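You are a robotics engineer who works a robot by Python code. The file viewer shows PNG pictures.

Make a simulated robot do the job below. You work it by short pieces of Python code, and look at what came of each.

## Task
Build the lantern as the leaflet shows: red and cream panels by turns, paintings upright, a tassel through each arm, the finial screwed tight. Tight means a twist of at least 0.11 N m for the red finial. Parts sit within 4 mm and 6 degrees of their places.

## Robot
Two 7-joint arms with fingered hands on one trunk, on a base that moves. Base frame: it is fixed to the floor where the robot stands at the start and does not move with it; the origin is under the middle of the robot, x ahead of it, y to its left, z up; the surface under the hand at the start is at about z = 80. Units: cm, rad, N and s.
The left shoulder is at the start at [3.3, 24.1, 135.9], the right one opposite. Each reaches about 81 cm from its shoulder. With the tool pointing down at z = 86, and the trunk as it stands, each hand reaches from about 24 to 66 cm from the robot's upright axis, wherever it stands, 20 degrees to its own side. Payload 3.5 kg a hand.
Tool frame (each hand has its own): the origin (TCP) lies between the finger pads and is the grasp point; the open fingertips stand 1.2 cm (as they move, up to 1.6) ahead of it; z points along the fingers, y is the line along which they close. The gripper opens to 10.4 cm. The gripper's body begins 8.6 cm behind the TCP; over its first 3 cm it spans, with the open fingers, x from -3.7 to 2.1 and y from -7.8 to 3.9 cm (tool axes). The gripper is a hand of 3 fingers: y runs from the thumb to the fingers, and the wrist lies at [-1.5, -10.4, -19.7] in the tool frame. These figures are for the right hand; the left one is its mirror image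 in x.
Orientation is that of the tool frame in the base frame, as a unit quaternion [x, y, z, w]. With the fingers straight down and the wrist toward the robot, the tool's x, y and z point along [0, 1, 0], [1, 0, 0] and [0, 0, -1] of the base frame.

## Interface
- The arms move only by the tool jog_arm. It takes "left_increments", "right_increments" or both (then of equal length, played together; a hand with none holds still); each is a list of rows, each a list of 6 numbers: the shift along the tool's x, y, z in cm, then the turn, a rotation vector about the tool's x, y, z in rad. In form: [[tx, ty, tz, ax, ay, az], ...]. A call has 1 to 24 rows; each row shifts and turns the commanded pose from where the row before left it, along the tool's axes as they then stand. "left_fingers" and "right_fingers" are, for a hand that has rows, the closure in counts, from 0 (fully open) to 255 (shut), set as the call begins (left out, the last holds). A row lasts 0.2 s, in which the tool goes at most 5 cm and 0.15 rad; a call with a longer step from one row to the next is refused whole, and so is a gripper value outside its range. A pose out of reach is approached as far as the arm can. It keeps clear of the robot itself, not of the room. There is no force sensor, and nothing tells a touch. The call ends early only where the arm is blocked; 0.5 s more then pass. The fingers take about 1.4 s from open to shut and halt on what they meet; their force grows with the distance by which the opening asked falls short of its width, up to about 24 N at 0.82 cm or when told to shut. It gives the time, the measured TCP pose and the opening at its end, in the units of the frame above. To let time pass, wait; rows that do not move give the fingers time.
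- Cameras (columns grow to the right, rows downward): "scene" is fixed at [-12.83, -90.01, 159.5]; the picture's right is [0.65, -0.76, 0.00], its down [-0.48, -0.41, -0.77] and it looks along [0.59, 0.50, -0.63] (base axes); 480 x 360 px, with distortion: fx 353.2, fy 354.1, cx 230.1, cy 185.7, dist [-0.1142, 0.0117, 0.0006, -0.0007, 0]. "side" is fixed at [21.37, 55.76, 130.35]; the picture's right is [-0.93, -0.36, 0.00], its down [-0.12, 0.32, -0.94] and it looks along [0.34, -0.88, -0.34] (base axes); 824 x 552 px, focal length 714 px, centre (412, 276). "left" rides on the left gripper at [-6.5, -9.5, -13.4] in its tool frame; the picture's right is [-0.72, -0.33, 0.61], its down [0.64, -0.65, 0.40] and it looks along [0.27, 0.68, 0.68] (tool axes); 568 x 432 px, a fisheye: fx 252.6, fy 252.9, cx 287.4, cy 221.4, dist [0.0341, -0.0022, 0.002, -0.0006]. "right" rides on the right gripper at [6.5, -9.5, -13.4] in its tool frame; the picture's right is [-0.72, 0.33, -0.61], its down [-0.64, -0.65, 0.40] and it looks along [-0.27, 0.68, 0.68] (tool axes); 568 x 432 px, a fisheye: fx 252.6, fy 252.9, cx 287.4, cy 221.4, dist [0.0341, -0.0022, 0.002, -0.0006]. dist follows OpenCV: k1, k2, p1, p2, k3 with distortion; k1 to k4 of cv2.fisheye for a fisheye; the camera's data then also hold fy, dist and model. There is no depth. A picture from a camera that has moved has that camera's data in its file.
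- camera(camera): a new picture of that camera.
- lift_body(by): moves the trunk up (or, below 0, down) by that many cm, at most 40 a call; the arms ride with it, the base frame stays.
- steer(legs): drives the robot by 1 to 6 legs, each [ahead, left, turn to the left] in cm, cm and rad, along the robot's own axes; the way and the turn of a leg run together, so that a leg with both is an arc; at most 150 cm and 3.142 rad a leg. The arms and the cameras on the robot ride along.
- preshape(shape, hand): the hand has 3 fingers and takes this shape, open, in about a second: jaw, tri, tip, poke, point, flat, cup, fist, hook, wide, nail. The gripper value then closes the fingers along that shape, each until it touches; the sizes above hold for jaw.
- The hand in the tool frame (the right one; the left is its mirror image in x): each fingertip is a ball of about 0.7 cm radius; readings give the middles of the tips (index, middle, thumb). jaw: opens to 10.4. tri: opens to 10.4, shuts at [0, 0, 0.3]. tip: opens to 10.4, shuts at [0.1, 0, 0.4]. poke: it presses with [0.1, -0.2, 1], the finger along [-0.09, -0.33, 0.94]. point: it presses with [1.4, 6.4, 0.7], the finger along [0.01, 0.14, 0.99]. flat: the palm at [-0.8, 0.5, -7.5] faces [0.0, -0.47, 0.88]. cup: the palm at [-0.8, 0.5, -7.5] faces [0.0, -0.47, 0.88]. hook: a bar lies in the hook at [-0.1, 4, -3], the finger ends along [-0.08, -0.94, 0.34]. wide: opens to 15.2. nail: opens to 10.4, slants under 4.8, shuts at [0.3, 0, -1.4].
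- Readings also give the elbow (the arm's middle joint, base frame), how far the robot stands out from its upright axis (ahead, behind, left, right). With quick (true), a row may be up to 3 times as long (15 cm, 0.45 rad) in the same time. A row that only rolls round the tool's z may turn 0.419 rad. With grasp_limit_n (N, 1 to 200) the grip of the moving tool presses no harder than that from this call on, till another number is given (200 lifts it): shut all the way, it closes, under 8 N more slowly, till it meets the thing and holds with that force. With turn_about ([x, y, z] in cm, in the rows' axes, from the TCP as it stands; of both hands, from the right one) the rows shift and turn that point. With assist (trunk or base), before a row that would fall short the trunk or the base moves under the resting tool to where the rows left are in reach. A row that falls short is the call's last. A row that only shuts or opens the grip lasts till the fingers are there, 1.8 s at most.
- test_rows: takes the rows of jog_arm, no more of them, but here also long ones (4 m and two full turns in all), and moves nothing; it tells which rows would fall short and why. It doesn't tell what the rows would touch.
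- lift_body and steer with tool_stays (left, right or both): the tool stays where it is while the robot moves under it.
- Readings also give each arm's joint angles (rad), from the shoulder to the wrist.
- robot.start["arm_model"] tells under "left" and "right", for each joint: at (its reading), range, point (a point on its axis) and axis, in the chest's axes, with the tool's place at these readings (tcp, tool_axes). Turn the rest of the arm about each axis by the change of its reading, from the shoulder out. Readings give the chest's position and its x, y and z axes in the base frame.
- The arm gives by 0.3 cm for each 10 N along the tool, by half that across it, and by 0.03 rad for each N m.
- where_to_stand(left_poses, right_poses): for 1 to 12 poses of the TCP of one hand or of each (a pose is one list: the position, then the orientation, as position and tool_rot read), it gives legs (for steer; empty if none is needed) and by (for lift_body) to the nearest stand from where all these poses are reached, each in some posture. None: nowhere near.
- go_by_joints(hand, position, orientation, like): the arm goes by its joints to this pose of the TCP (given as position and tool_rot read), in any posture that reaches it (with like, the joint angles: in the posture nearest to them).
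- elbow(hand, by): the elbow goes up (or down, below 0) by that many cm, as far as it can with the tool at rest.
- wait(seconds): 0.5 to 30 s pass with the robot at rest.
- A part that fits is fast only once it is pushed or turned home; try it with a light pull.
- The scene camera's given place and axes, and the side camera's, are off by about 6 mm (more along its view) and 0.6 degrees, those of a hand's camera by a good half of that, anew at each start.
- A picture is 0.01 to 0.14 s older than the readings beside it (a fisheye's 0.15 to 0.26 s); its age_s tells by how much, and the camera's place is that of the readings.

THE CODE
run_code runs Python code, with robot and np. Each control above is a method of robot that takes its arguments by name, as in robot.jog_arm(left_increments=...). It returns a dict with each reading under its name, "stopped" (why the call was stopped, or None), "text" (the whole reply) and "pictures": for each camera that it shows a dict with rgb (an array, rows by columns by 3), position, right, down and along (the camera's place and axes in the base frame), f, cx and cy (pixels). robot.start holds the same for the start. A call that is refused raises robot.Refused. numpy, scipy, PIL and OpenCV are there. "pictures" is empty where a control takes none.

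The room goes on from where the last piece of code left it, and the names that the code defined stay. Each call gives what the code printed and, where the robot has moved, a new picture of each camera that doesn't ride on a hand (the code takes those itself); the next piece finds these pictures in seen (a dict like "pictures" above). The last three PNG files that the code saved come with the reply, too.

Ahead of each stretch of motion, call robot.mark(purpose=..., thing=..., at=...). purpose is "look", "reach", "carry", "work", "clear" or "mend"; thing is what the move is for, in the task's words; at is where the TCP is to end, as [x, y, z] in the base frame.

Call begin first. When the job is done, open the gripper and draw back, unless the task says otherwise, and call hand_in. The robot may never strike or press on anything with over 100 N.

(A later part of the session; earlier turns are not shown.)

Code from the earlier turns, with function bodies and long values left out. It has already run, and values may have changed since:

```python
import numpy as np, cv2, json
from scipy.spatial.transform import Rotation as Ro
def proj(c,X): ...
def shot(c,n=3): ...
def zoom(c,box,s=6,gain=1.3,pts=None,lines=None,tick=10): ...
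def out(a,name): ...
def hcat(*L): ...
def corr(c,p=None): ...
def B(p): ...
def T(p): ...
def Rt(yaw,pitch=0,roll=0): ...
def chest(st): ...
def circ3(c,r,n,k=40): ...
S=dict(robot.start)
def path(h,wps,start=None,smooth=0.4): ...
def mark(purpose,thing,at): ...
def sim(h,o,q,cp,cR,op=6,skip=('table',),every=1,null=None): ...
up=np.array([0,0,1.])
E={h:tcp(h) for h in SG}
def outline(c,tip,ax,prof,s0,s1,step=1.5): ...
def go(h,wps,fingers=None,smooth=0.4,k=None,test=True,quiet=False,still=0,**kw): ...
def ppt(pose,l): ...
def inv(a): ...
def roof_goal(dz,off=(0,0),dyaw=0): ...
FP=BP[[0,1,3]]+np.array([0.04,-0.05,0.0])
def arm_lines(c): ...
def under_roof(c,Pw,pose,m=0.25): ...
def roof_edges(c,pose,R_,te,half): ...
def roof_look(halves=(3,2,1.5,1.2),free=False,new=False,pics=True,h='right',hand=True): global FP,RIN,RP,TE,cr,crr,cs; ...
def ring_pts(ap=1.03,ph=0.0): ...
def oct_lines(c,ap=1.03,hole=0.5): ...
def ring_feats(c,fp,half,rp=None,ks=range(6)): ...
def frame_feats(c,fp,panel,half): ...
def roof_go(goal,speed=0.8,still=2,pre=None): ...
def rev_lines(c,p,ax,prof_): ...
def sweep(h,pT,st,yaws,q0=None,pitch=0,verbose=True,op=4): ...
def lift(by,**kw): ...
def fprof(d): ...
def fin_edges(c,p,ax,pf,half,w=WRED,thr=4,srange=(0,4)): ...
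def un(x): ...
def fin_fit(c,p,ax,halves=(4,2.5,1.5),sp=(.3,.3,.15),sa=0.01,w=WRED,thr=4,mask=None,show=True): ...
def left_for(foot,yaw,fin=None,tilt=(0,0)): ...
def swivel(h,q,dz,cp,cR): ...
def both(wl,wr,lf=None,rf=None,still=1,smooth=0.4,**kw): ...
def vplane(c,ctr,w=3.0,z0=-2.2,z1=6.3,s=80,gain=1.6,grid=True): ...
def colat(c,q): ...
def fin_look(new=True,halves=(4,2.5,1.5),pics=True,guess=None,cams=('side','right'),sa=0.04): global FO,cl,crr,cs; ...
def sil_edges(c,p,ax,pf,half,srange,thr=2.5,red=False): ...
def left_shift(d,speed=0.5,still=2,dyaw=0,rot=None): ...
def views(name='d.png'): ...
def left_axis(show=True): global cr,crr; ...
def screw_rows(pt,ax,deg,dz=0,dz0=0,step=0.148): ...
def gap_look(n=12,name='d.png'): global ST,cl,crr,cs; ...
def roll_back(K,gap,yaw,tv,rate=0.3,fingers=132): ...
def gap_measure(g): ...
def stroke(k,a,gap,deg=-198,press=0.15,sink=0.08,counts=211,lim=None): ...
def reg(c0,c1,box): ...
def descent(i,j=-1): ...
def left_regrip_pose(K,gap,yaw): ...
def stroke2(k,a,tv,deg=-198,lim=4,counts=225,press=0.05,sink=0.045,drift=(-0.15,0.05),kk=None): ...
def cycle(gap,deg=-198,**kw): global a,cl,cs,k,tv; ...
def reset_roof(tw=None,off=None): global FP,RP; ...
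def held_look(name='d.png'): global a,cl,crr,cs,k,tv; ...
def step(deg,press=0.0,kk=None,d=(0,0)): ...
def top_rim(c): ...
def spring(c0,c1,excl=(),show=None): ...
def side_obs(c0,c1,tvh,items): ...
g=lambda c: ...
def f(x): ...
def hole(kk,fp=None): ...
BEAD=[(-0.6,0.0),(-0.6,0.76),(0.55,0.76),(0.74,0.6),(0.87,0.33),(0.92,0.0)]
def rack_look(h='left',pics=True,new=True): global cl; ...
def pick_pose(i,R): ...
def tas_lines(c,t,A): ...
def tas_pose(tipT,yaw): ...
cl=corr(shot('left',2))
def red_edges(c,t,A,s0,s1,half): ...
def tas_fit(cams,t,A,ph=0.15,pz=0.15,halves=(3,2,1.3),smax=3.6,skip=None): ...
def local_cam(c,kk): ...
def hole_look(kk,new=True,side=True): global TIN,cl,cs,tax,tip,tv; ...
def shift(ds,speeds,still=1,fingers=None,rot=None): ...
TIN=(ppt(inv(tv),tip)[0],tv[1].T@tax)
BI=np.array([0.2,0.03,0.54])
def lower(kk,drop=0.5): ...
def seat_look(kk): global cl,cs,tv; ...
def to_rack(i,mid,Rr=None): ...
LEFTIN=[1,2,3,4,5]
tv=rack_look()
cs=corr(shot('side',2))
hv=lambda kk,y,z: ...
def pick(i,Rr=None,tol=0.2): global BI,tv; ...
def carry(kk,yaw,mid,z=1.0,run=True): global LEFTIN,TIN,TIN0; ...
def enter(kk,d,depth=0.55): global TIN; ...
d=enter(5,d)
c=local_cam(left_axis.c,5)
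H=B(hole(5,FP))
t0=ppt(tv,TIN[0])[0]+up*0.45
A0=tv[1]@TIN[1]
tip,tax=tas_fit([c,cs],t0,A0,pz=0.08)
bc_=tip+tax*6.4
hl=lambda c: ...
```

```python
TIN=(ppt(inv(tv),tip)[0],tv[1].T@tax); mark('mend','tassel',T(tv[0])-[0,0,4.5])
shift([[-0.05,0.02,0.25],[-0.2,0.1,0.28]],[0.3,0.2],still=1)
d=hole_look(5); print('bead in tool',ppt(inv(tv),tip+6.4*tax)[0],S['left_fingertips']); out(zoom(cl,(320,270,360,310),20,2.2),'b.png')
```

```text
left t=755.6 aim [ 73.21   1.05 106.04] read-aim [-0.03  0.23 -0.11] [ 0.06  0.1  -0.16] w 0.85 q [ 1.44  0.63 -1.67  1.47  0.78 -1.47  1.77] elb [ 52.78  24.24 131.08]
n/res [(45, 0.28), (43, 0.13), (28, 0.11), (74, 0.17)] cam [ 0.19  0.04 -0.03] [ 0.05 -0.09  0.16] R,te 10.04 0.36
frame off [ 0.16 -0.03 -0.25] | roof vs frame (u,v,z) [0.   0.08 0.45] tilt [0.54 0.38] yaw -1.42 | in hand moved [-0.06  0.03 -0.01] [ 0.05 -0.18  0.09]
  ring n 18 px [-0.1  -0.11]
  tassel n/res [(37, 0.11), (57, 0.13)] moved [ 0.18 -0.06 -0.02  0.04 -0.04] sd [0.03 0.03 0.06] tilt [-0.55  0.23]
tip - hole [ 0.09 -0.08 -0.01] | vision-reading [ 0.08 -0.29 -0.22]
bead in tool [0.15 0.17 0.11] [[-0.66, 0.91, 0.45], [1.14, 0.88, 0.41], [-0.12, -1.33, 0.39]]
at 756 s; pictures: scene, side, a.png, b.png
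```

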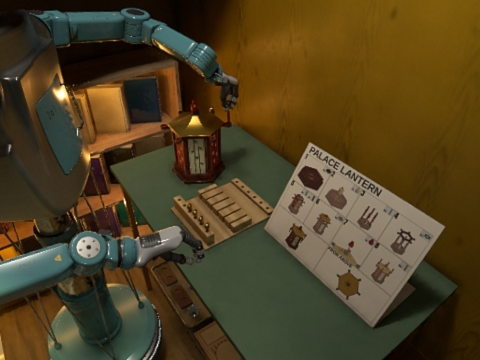

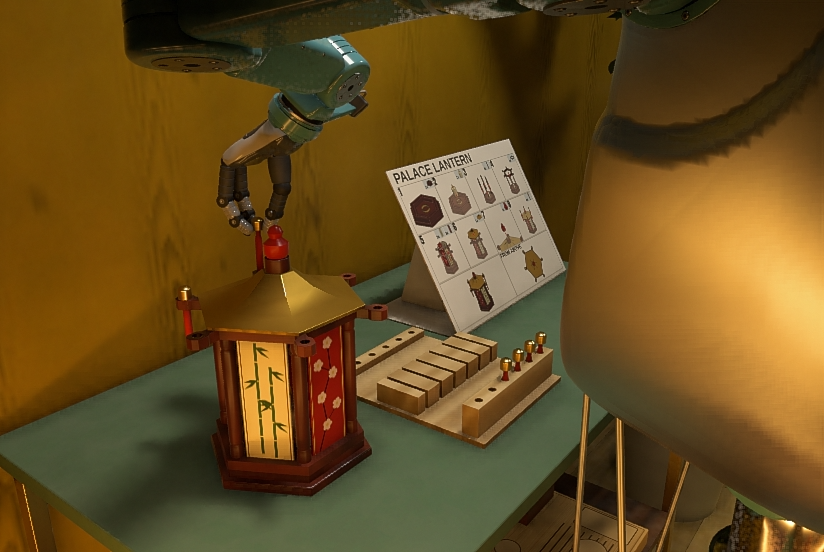

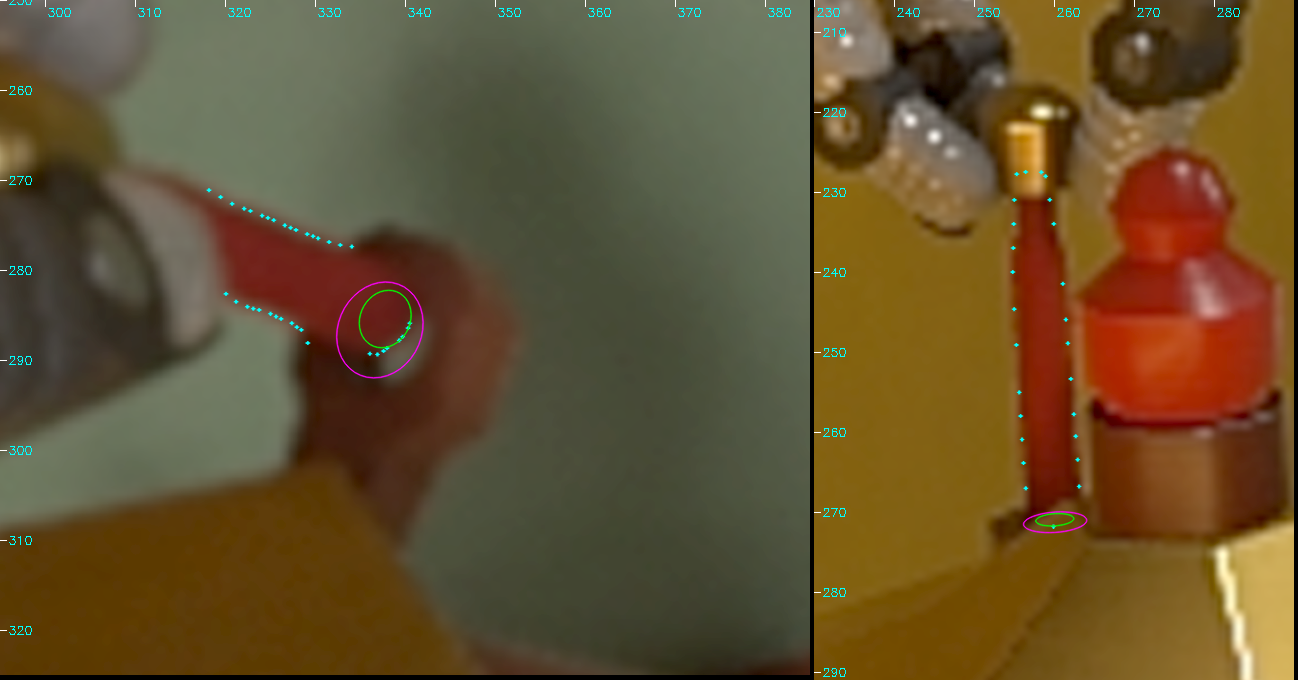

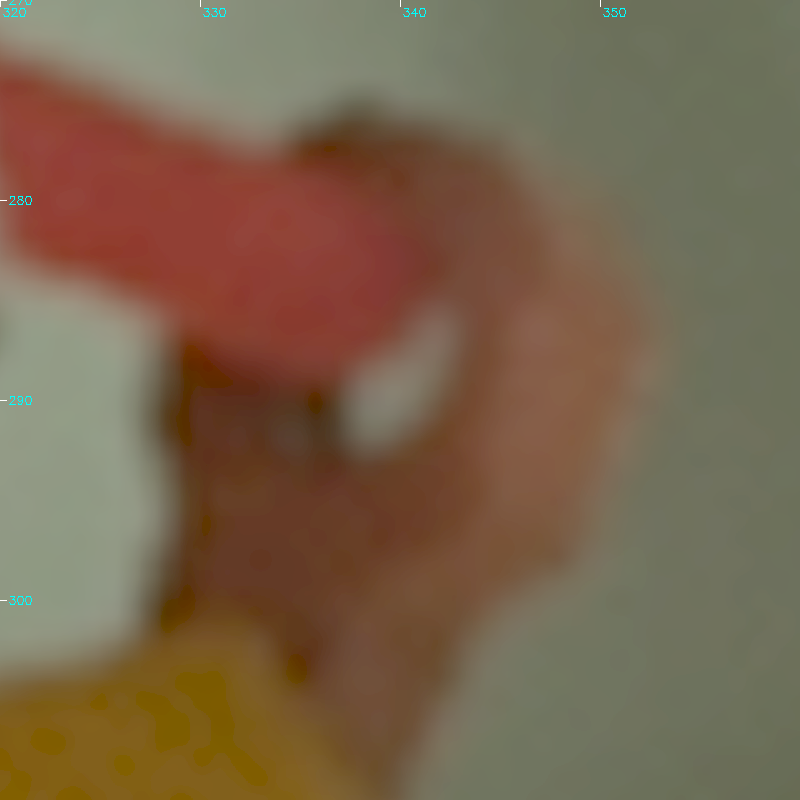

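```python
TIN=(ppt(inv(tv),tip)[0],tv[1].T@tax)
shift([[0,0,0.3],[-0.12,0.09,0.3]],[0.3,0.15],still=1)
d=hole_look(5); print('bead in tool',ppt(inv(tv),tip+6.4*tax)[0],S['left_fingertips']); out(zoom(cl,(320,270,360,310),20,1.6),'b.png')
```

```text
left t=756.6 aim [ 73.06   1.37 106.23] read-aim [-0.03 -0.17 -0.08] [ 0. -0. -0.] w 0.85 q [ 1.45  0.64 -1.67  1.49  0.78 -1.48  1.77] elb [ 52.83  24.51 131.4 ]
n/res [(37, 0.31), (45, 0.15), (29, 0.27), (77, 0.21)] cam [ 0.3  -0.15  0.  ] [ 0.06 -0.14  0.12] R,te 10.04 0.36
frame off [ 0.16 -0.02 -0.27] | roof vs frame (u,v,z) [0.03 0.05 0.44] tilt [0.6  0.45] yaw -1.83 | in hand moved [ 0.03 -0.02 -0.01] [-0.08  0.05 -0.43]
  ring n 17 px [-0.16  0.07]
  tassel n/res [(34, 0.14), (36, 0.1)] moved [-0.09 -0.02  0.01  0.03 -0.11] sd [0.03 0.03 0.09] tilt [0.2  0.66]
tip - hole [-0.14 -0.05  0.15] | vision-reading [ 0.08 -0.17 -0.18]
bead in tool [0.18 0.19 0.21] [[-0.66, 0.91, 0.45], [1.14, 0.88, 0.41], [-0.12, -1.33, 0.39]]
at 757 s; pictures: scene, side, a.png, b.png
```

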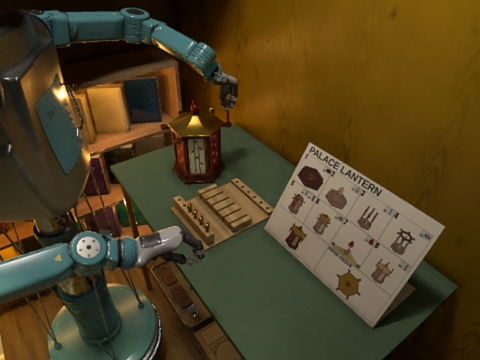

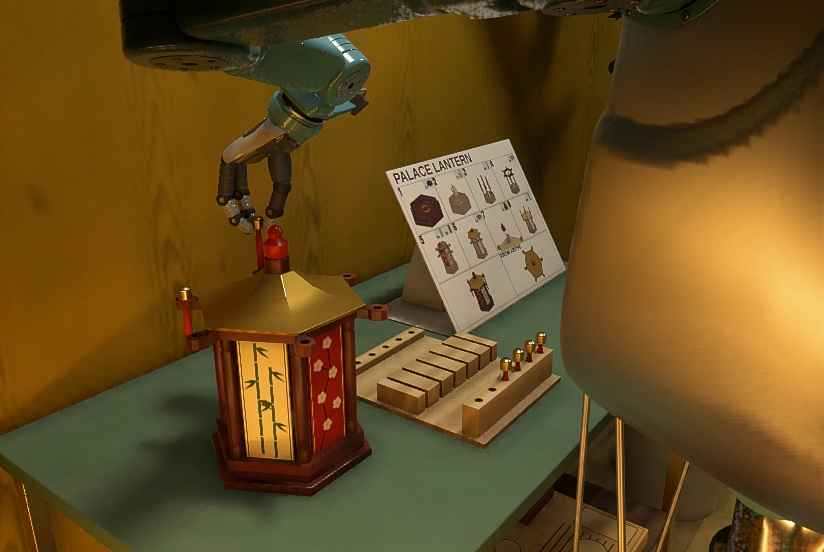

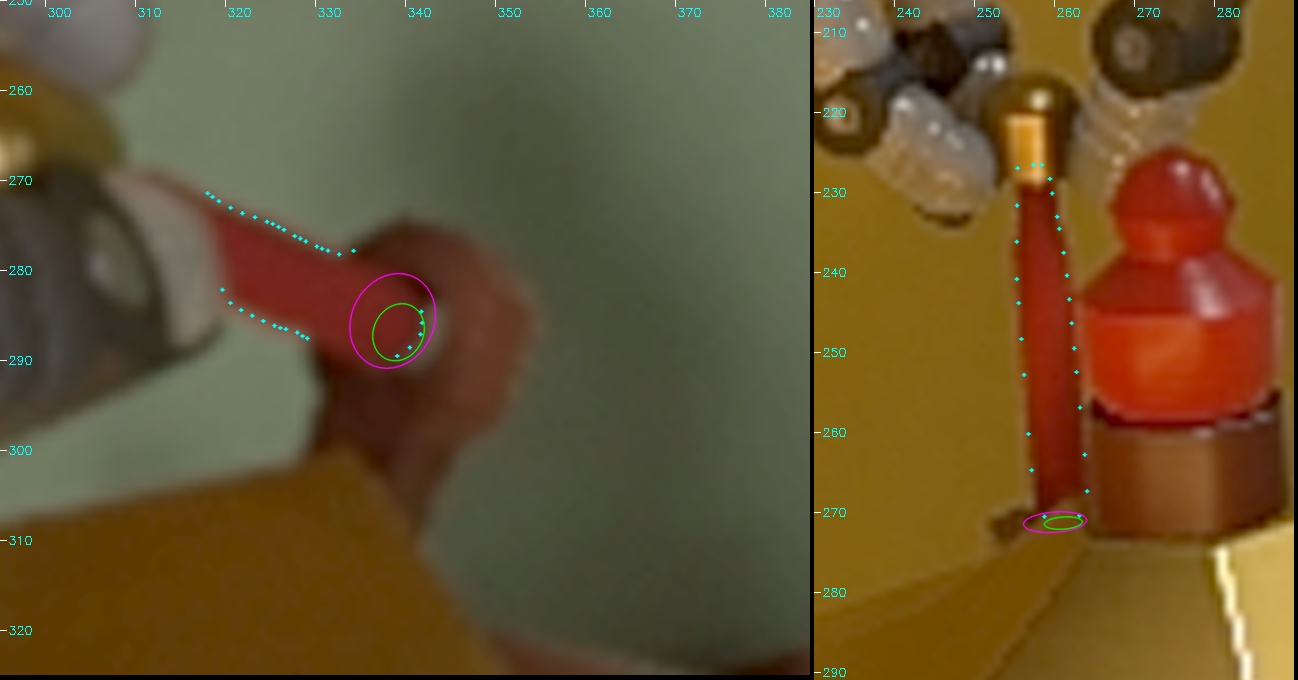

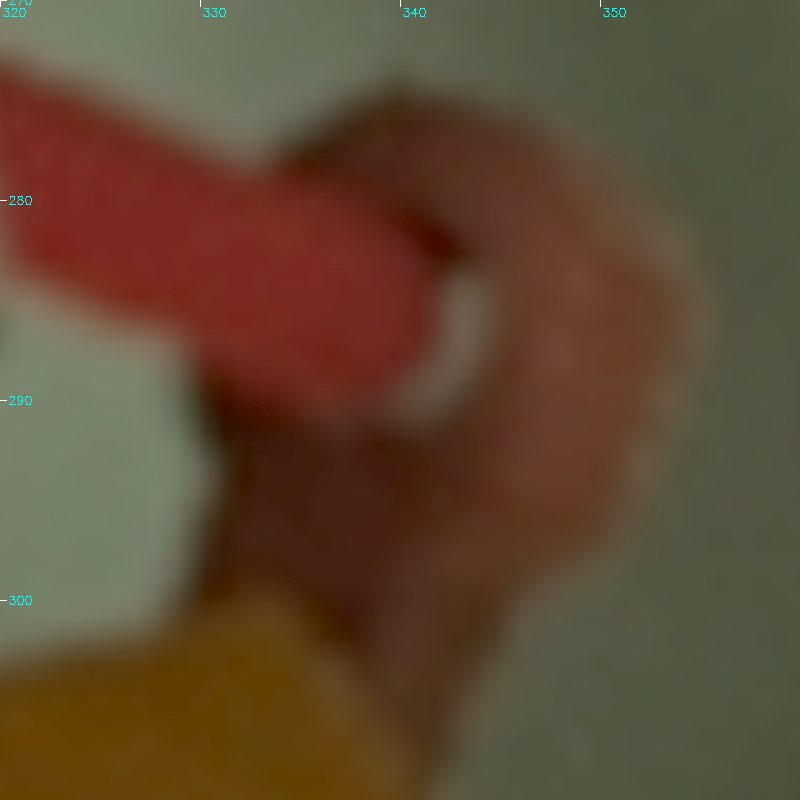

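```python
TIN=(ppt(inv(tv),tip)[0],tv[1].T@tax)
shift([[0.05,0.03,-0.12],[0.05,0.03,-0.5]],[0.12,0.2],still=1)
tas_fit.s0=1.0; d=hole_look(5); tas_fit.s0=0; print(S['left_fingertips']); out(hcat(zoom(cl,(320,270,360,310),16,1.6),zoom(cl,(275,240,325,290),12,1.6)),'b.png')
```

```text
left t=757.9 aim [ 73.08   1.23 105.65] read-aim [0.12 0.14 0.12] [ 0. -0. -0.] w 0.88 q [ 1.44  0.64 -1.67  1.48  0.77 -1.47  1.77] elb [ 52.61  24.08 130.99]
n/res [(41, 0.44), (44, 0.15), (29, 0.15), (75, 0.22)] cam [ 0.26 -0.12  0.01] [ 0.06 -0.19  0.39] R,te 10.04 0.36
frame off [ 0.16 -0.02 -0.26] | roof vs frame (u,v,z) [0.04 0.04 0.43] tilt [0.57 0.44] yaw -1.69 | in hand moved [ 0.01 -0.01 -0.01] [ 0.01 -0.03  0.14]
  ring n 14 px [-0.05  0.15]
  tassel n/res [(27, 0.09), (44, 0.11)] moved [-0.05 -0.02  0.02  0.03  0.03] sd [0.04 0.04 0.14] tilt [0.91 0.94]
tip - hole [-0.13  0.04 -0.27] | vision-reading [-0.03 -0.24 -0.24]
[[-0.66, 0.91, 0.45], [1.14, 0.88, 0.41], [-0.02, -1.3, 0.15]]
at 758 s; pictures: scene, side, a.png, b.png
```

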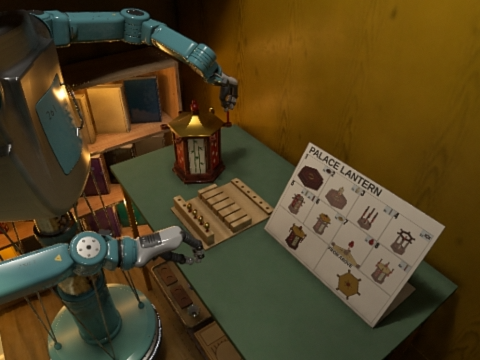

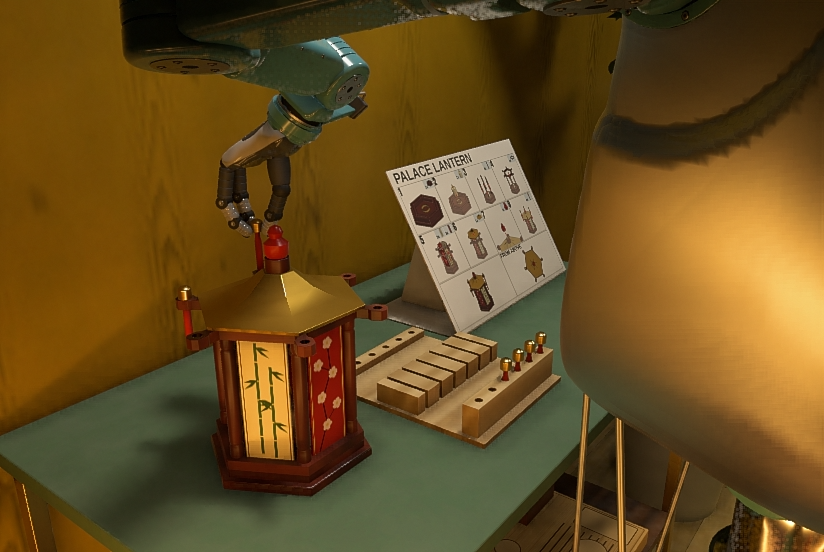

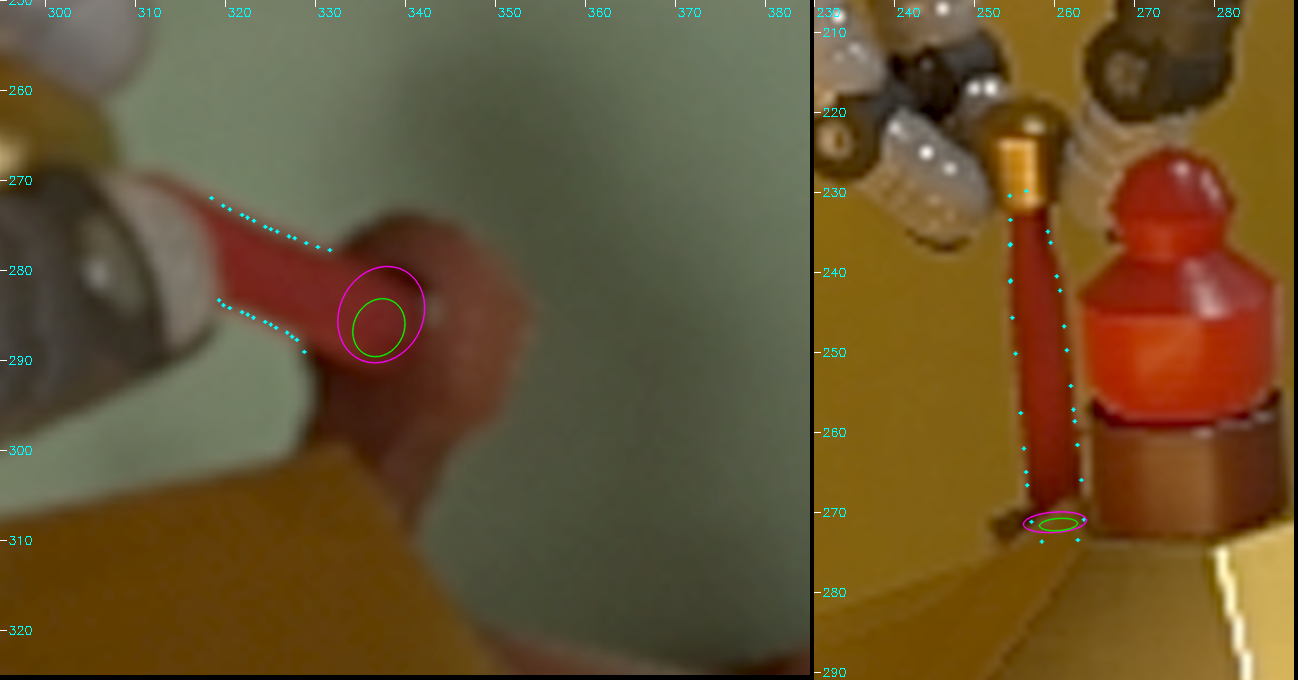

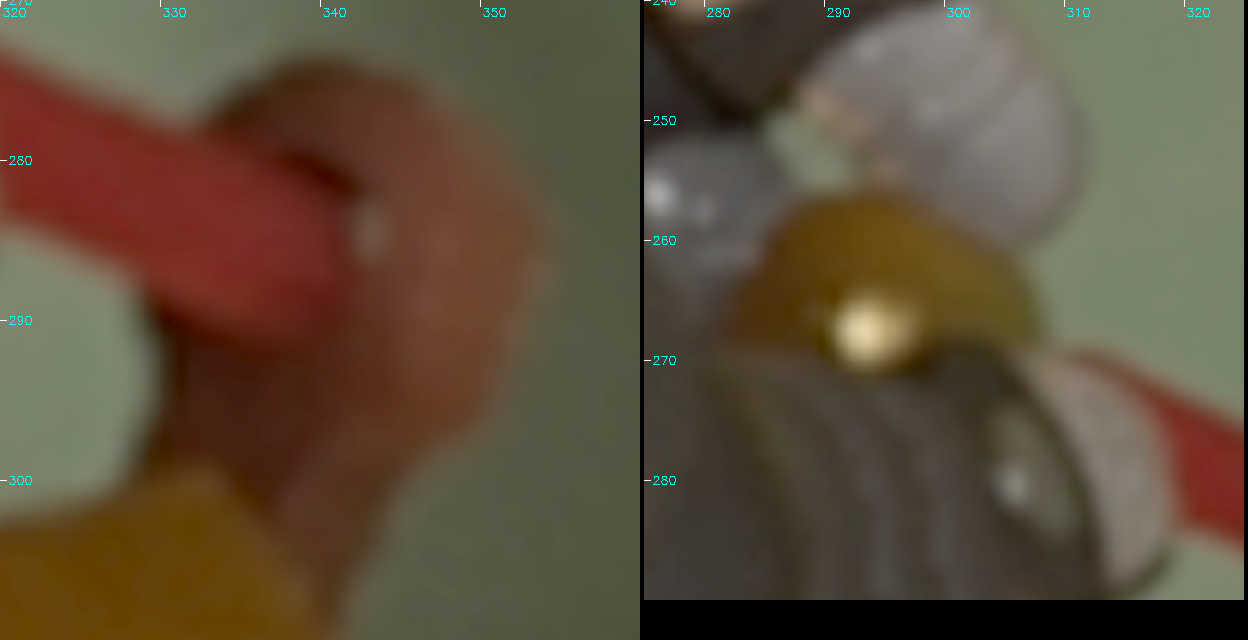

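```python
mark('carry','tassel',hole(5,FP)+[0,0,1.7])
BI=np.array([0.17,0.17,0.54])   # sideways as measured; the height is that of the fingertips
def lower(kk,drop=0.5):
    b=T(ppt(tv,BI)[0]); H=hole(kk,FP); dd=H+[0,0,0.6+drop]-b; print('to go',dd)
    shift([dd*[0.6,0.6,0.15],dd*[1,1,0.75],dd],[0.4,1.0,0.6],still=1)
lower(5); seat_look(5)
```

```text
to go [ 0.06 -0.11 -4.68]
left t=759.8 aim [ 73.26   1.26 101.09] read-aim [-0.    0.02 -0.11] [ 0. -0. -0.] w 0.88 q [ 1.37  0.59 -1.71  1.39  0.72 -1.38  1.81] elb [ 52.34  23.28 129.07]
n/res [(24, 0.42), (44, 0.14), (8, 0.13), (74, 0.27)] cam [ 0.07 -0.03 -0.  ] [ 0.11 -0.05  0.02] R,te 10.04 0.36
frame off [ 0.16 -0.03 -0.29] | roof vs frame (u,v,z) [0.01 0.1  0.47] tilt [0.49 0.51] yaw -1.55 | in hand moved [-0.03  0.05  0.04] [-0.07 -0.07  0.12]
bead - hole [0.09 0.08 1.13] [[-0.66, 0.91, 0.45], [1.14, 0.88, 0.41], [-0.02, -1.3, 0.15]]
at 760 s; pictures: scene, side, a.png
```

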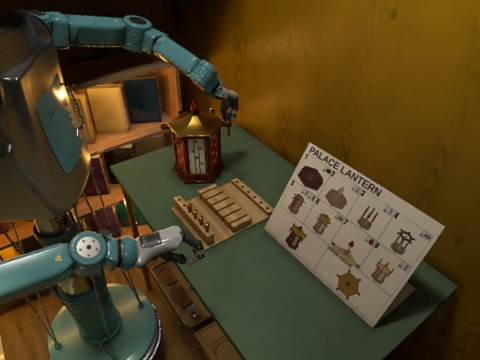

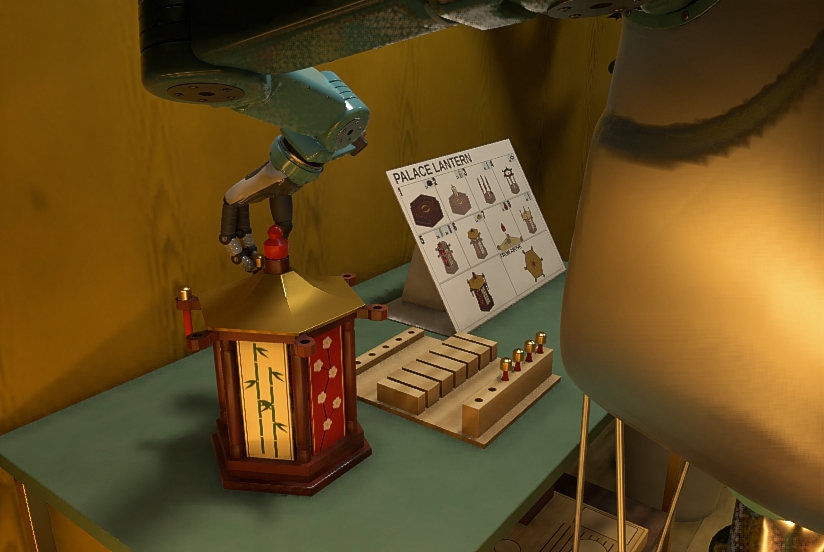

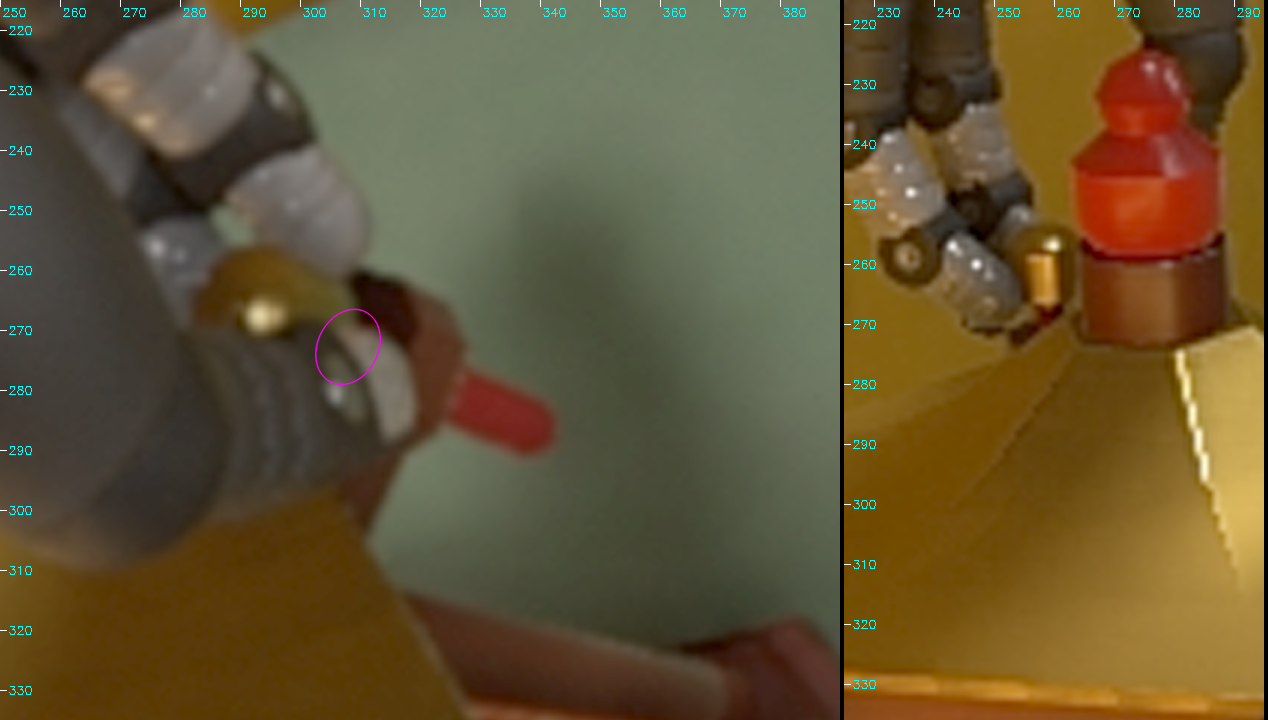

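```python
to_rack(2,[((71,-2,107.5),Rt(12,2),4),((60,-10,106),Rt(-10,2),4.5)])
print(LEFTIN); tv=rack_look(); cs=corr(shot('side',2)); sc=corr(shot('scene',1)); out(hcat(zoom(cs,(160,210,400,380),4,1.5),zoom(sc,(155,90,245,190),7,1.5)),'a.png')
```

```text
left t=761.1 width 2.43 [[-0.7, 1.89, 0.33], [1.12, 1.97, 0.48], [-0.02, -2.03, 0.32]]
left t=764.6 aim [ 46.21 -16.35  90.38] read-aim [ 0.04 -0.12  0.32] [-0.47 -0.02  0.61] w 3.16 q [ 1.14  0.19 -1.94  1.66  0.34 -1.35  1.9 ] elb [ 47.6   12.18 121.39]
[2, 3, 4, 5]
n [28, 38, 37, 38] res 0.16 vision-reading [-0.16 -0.03 -0.1 ] [ 0.07 -0.03 -0.21] bead in tool [ 0.42 -0.    3.78]
at 765 s; pictures: scene, side, c.png, a.png
```

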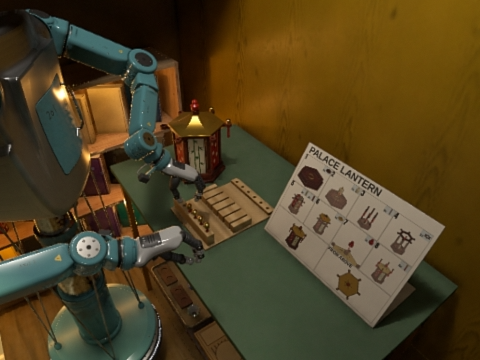

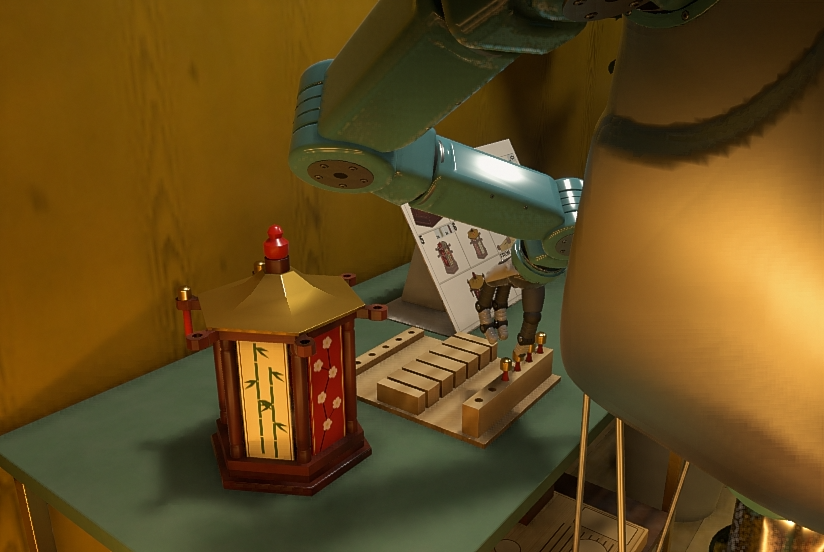

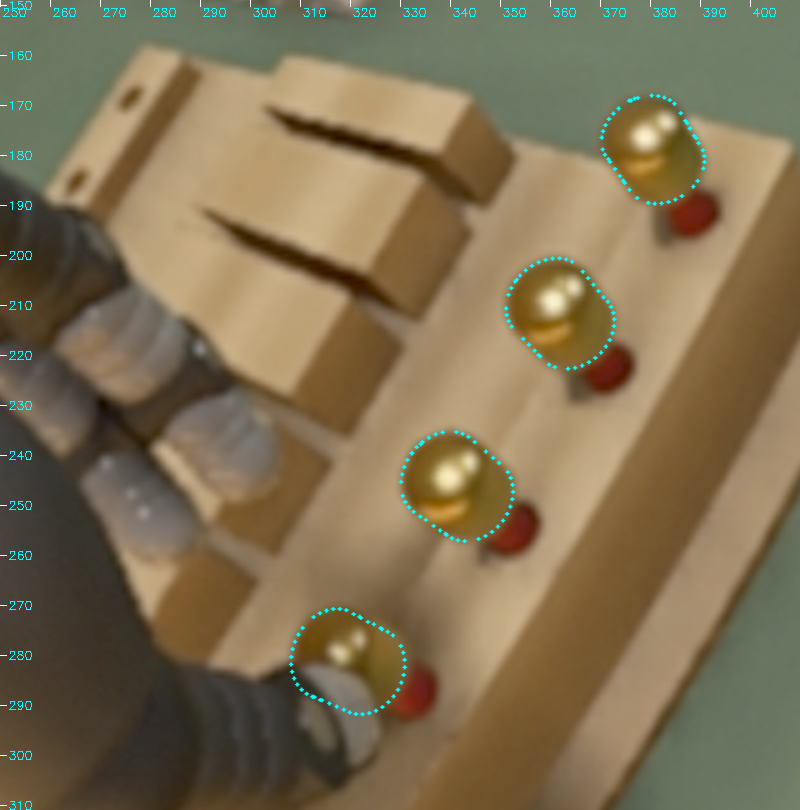

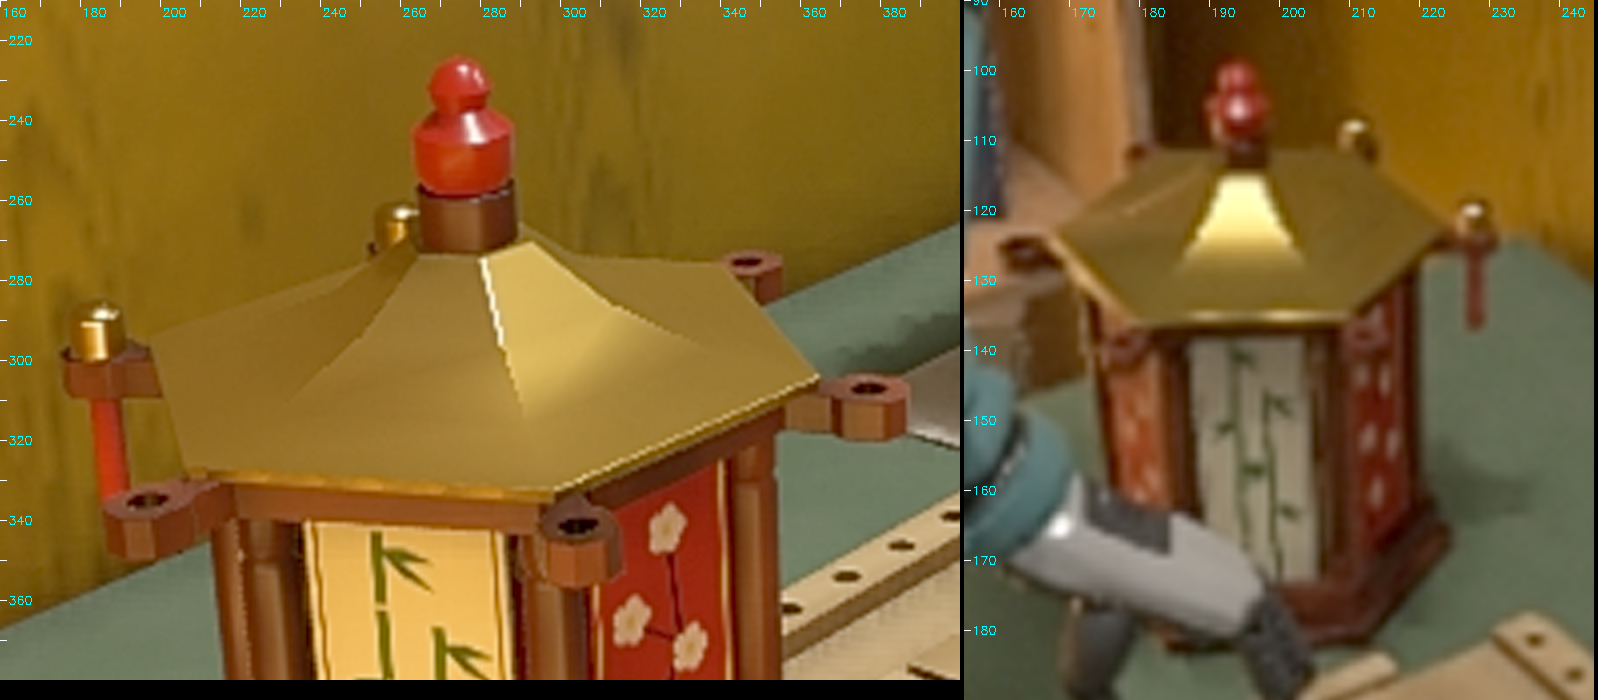

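```python
pick(2)
```

```text
left t=766.1 aim [ 46.21 -16.35  87.38] read-aim [ 0.13 -0.03 -0.03] [0.37 0.23 0.32] w 3.16 q [ 1.09  0.16 -1.97  1.55  0.31 -1.29  1.91] elb [ 46.96  12.18 120.02]
n [43, 45, 42, 40] res 0.21 vision-reading [-0.26  0.05  0.1 ] [-0.17 -0.12 -0.16] bead in tool [0.24 0.21 0.64]
left t=767.6 width 1.14 [[-0.67, 1.14, 0.4], [1.09, 1.02, 0.47], [-0.05, -1.44, 0.16]]
n [26, 41, 41, 38] res 0.21 vision-reading [-0.22  0.03  0.1 ] [-0.12 -0.15 -0.35] bead in tool [0.23 0.14 0.62]
at 768 s; pictures: scene, side, a.png
```

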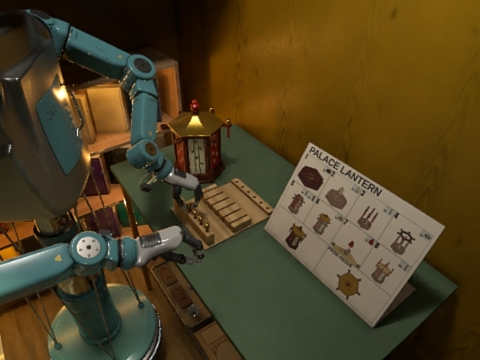

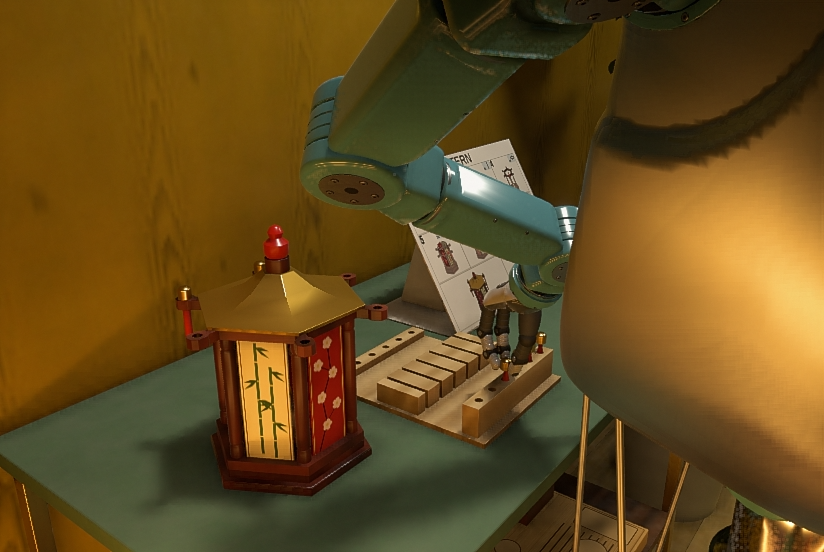

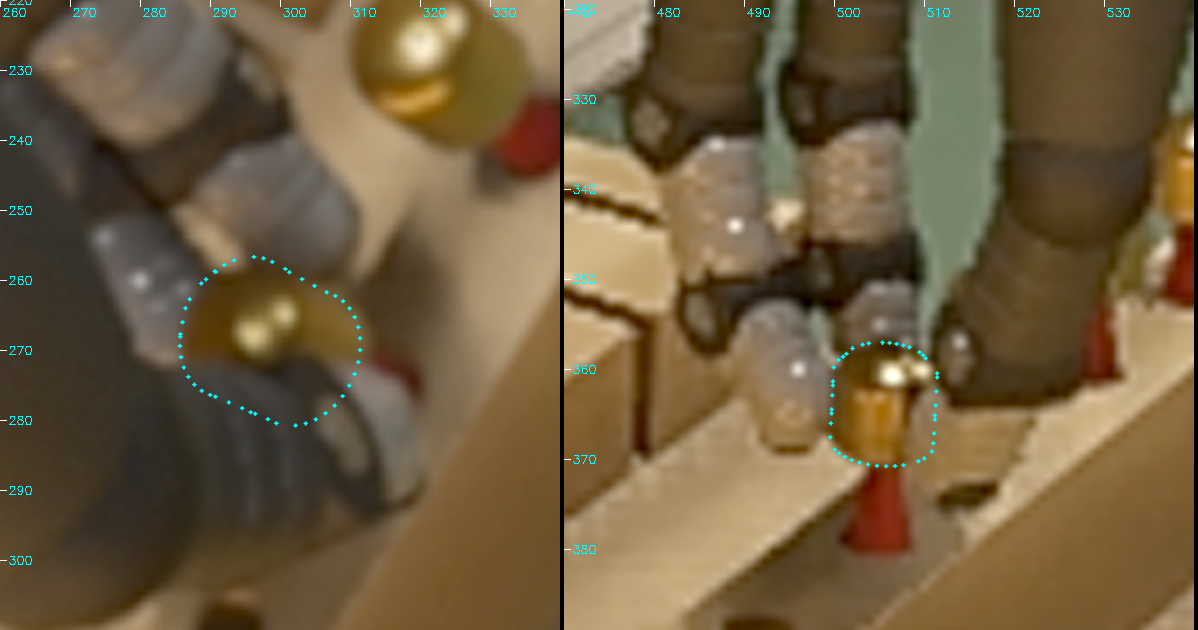

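```python
mid=[((48.5,-13,103),Rt(-22,2),4.5),((54.5,1,109.5),Rt(-12,2),4.5),((57.5,12,109.5),None,4.5),((62.5,18,109),None,4)]
carry(1,0,mid,z=0.9,run=False)
carry(1,0,mid,z=0.9); d=hole_look(1)
```

```text
rows 20 tip clearance [4.  2.4 2.1 2.  2.1 2.1 1.6 0.9 0.6]
0 [ 46.14 -16.35  87.59] e0.00 [ 1.1   0.16 -1.97  1.56  0.31 -1.29  1.91] elb z 120.0 tassels (-1.5, 7)
2 [ 46.14 -16.35  88.94] e0.00 [ 1.12  0.17 -1.96  1.61  0.33 -1.32  1.9 ] elb z 120.7 tassels (-0.1, 7)
4 [ 46.14 -16.35  91.57] e0.00 [ 1.17  0.19 -1.94  1.69  0.37 -1.37  1.89] elb z 122.0 tassels (2.5, 7)
6 [ 46.64 -15.64  96.52] e0.00 [ 1.25  0.25 -1.88  1.84  0.45 -1.46  1.87] elb z 124.6 tassels (7.5, 7)
8 [ 48.93 -11.79 103.  ] e0.00 [ 1.37  0.41 -1.81  2.05  0.56 -1.56  1.85] elb z 128.4 arms (11.7, 8)
10 [ 51.96  -4.92 106.75] e0.00 [ 1.45  0.65 -1.77  2.24  0.62 -1.59  1.84] elb z 131.2 lantern (7.6, 8)
12 [ 54.85   2.58 109.26] e0.00 [ 1.51  0.92 -1.76  2.36  0.67 -1.57  1.79] elb z 133.3 lantern (6.2, 8)
14 [ 57.38  10.57 109.46] e0.00 [ 1.52  1.19 -1.77  2.41  0.66 -1.5   1.74] elb z 134.1 lantern (4.1, 7)
16 [ 61.57  16.64 108.9 ] e0.00 [ 1.53  1.39 -1.79  2.3   0.67 -1.3   1.56] elb z 134.6 lantern (6.9, 7)
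18 [ 63.71  18.42 107.39] e0.00 [ 1.51  1.41 -1.8   2.21  0.65 -1.2   1.51] elb z 134.4 lantern (6.7, 7)
19 [ 63.71  18.42 107.14] e0.00 [ 1.5   1.41 -1.81  2.21  0.64 -1.19  1.51] elb z 134.3 lantern (6.4, 7)
rows 20 tip clearance [4.  2.4 2.1 2.  2.1 2.1 1.6 0.9 0.6]
left t=772.1 aim [ 63.71  18.42 107.14] read-aim [ 0.18  0.16 -0.05] [-0.09 -0.29  0.11] w 0.86 q [ 1.46  1.41 -1.77  2.2   0.64 -1.19  1.51] elb [ 42.03  44.6  134.06]
n/res [(73, 0.39), (48, 0.13), (83, 0.23), (72, 0.2)] cam [0.08 0.05 0.03] [ 0.19  0.09 -0.13] R,te 10.04 0.36
frame off [ 0.16 -0.01 -0.16] | roof vs frame (u,v,z) [-0.    0.06  0.46] tilt [0.5  0.34] yaw -1.73 | in hand moved [-0.01 -0.01 -0.01] [ 0.17  0.01 -0.06]
  ring n 19 px [-0.11  0.06]
  tassel n/res [(57, 0.24), (52, 0.28)] moved [-0.17 -0.29  0.06 -0.06  0.13] sd [0.03 0.02 0.03] tilt [1.48 2.17]
tip - hole [ 0.19 -0.19  0.83] | vision-reading [ 0.09 -0.02 -0.15]
at 772 s; pictures: scene, side, a.png
```

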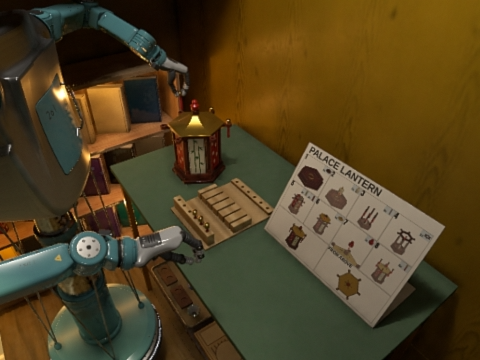

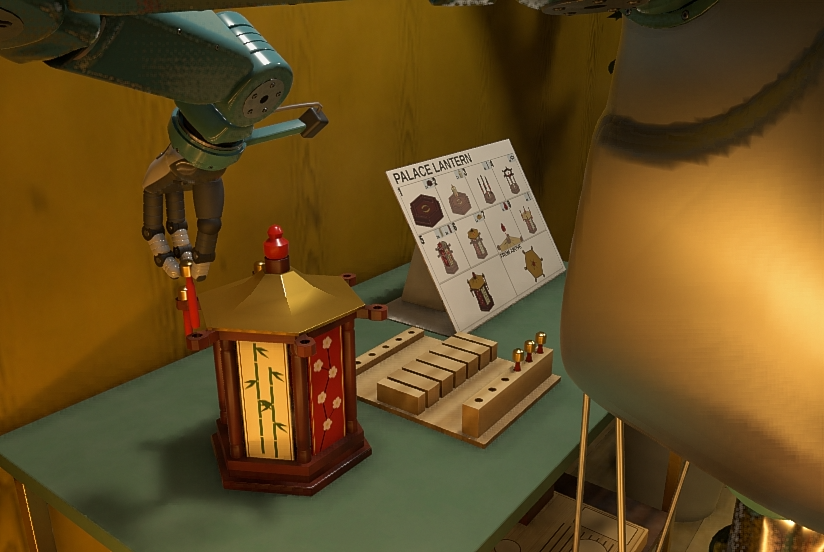

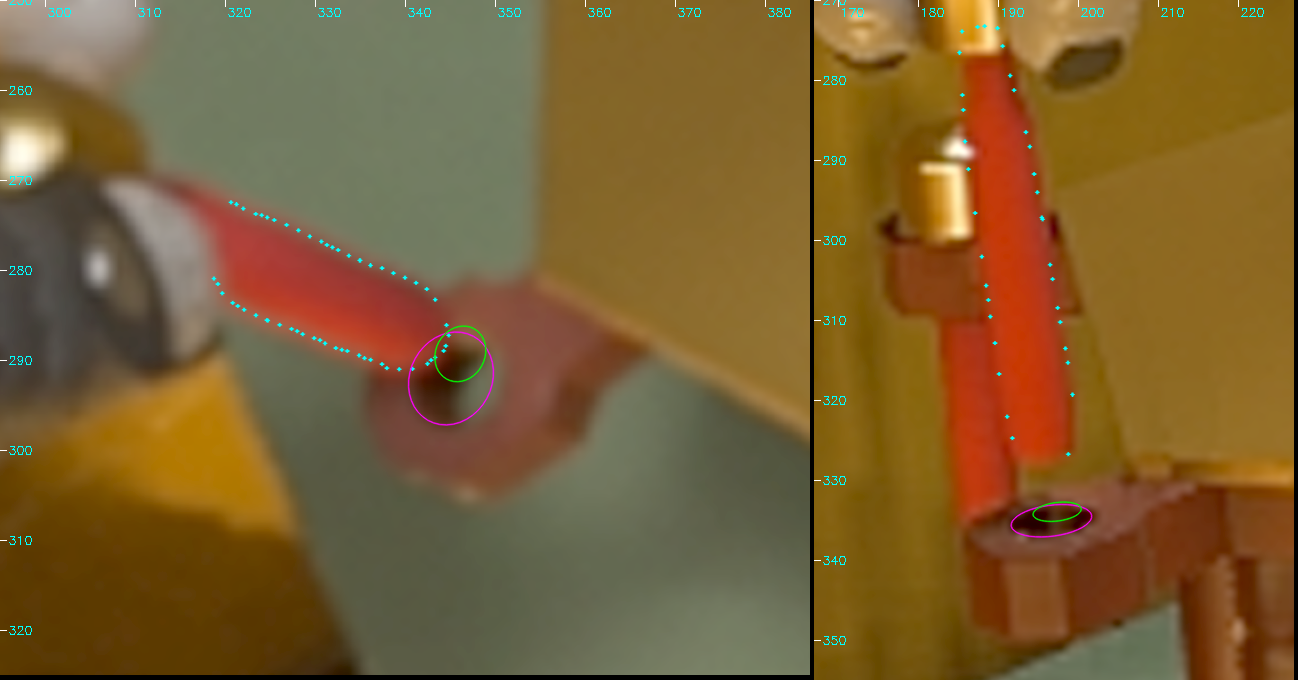

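```python
def align(kk,d,z=0.2,plumb=0.8):
    global TIN
    TIN=(ppt(inv(tv),tip)[0],tv[1].T@tax)
    w=np.cross(tax,up)*plumb; w=w if np.linalg.norm(w)>0.015 else 0*w; R=Ro.from_rotvec(w).as_matrix()@tv[1]
    p=hole(kk,FP)+[0,0,z]-T(R@TIN[0]); E['left']=tv
    go('left',[(p+[0,0,min(0.25,max(0,d[2]-z)*0.4)],R,0.35,0.025),(p,R,0.25,0.03)],smooth=0.2,still=1,k=0)
    d2=hole_look(kk); out(zoom(cl,(322,270,362,310),16,1.5),'b.png'); return d2
d=align(1,d)
```

```text
left t=773.2 aim [ 63.65  18.54 106.3 ] read-aim [-0.18 -0.08 -0.05] [-0.28  0.64  0.36] w 0.86 q [ 1.43  1.4  -1.78  2.21  0.58 -1.21  1.55] elb [ 42.65  44.47 133.66]
n/res [(74, 0.41), (43, 0.14), (78, 0.23), (68, 0.2)] cam [ 0.06  0.08 -0.08] [ 0.2  -0.08 -0.1 ] R,te 10.04 0.36
frame off [ 0.16 -0.02 -0.24] | roof vs frame (u,v,z) [0.02 0.06 0.45] tilt [0.5  0.32] yaw -1.55 | in hand moved [ 0.02 -0.01 -0.01] [ 0.02 -0.01  0.11]
  ring n 17 px [0.04 0.05]
  tassel n/res [(50, 0.3), (69, 0.22)] moved [-0.01  0.05 -0.01 -0.1  -0.14] sd [0.02 0.02 0.03] tilt [ 0.55 -0.51]
tip - hole [-0.22 -0.05 -0.03] | vision-reading [ 0.01  0.02 -0.03]
at 773 s; pictures: scene, side, a.png, b.png
```

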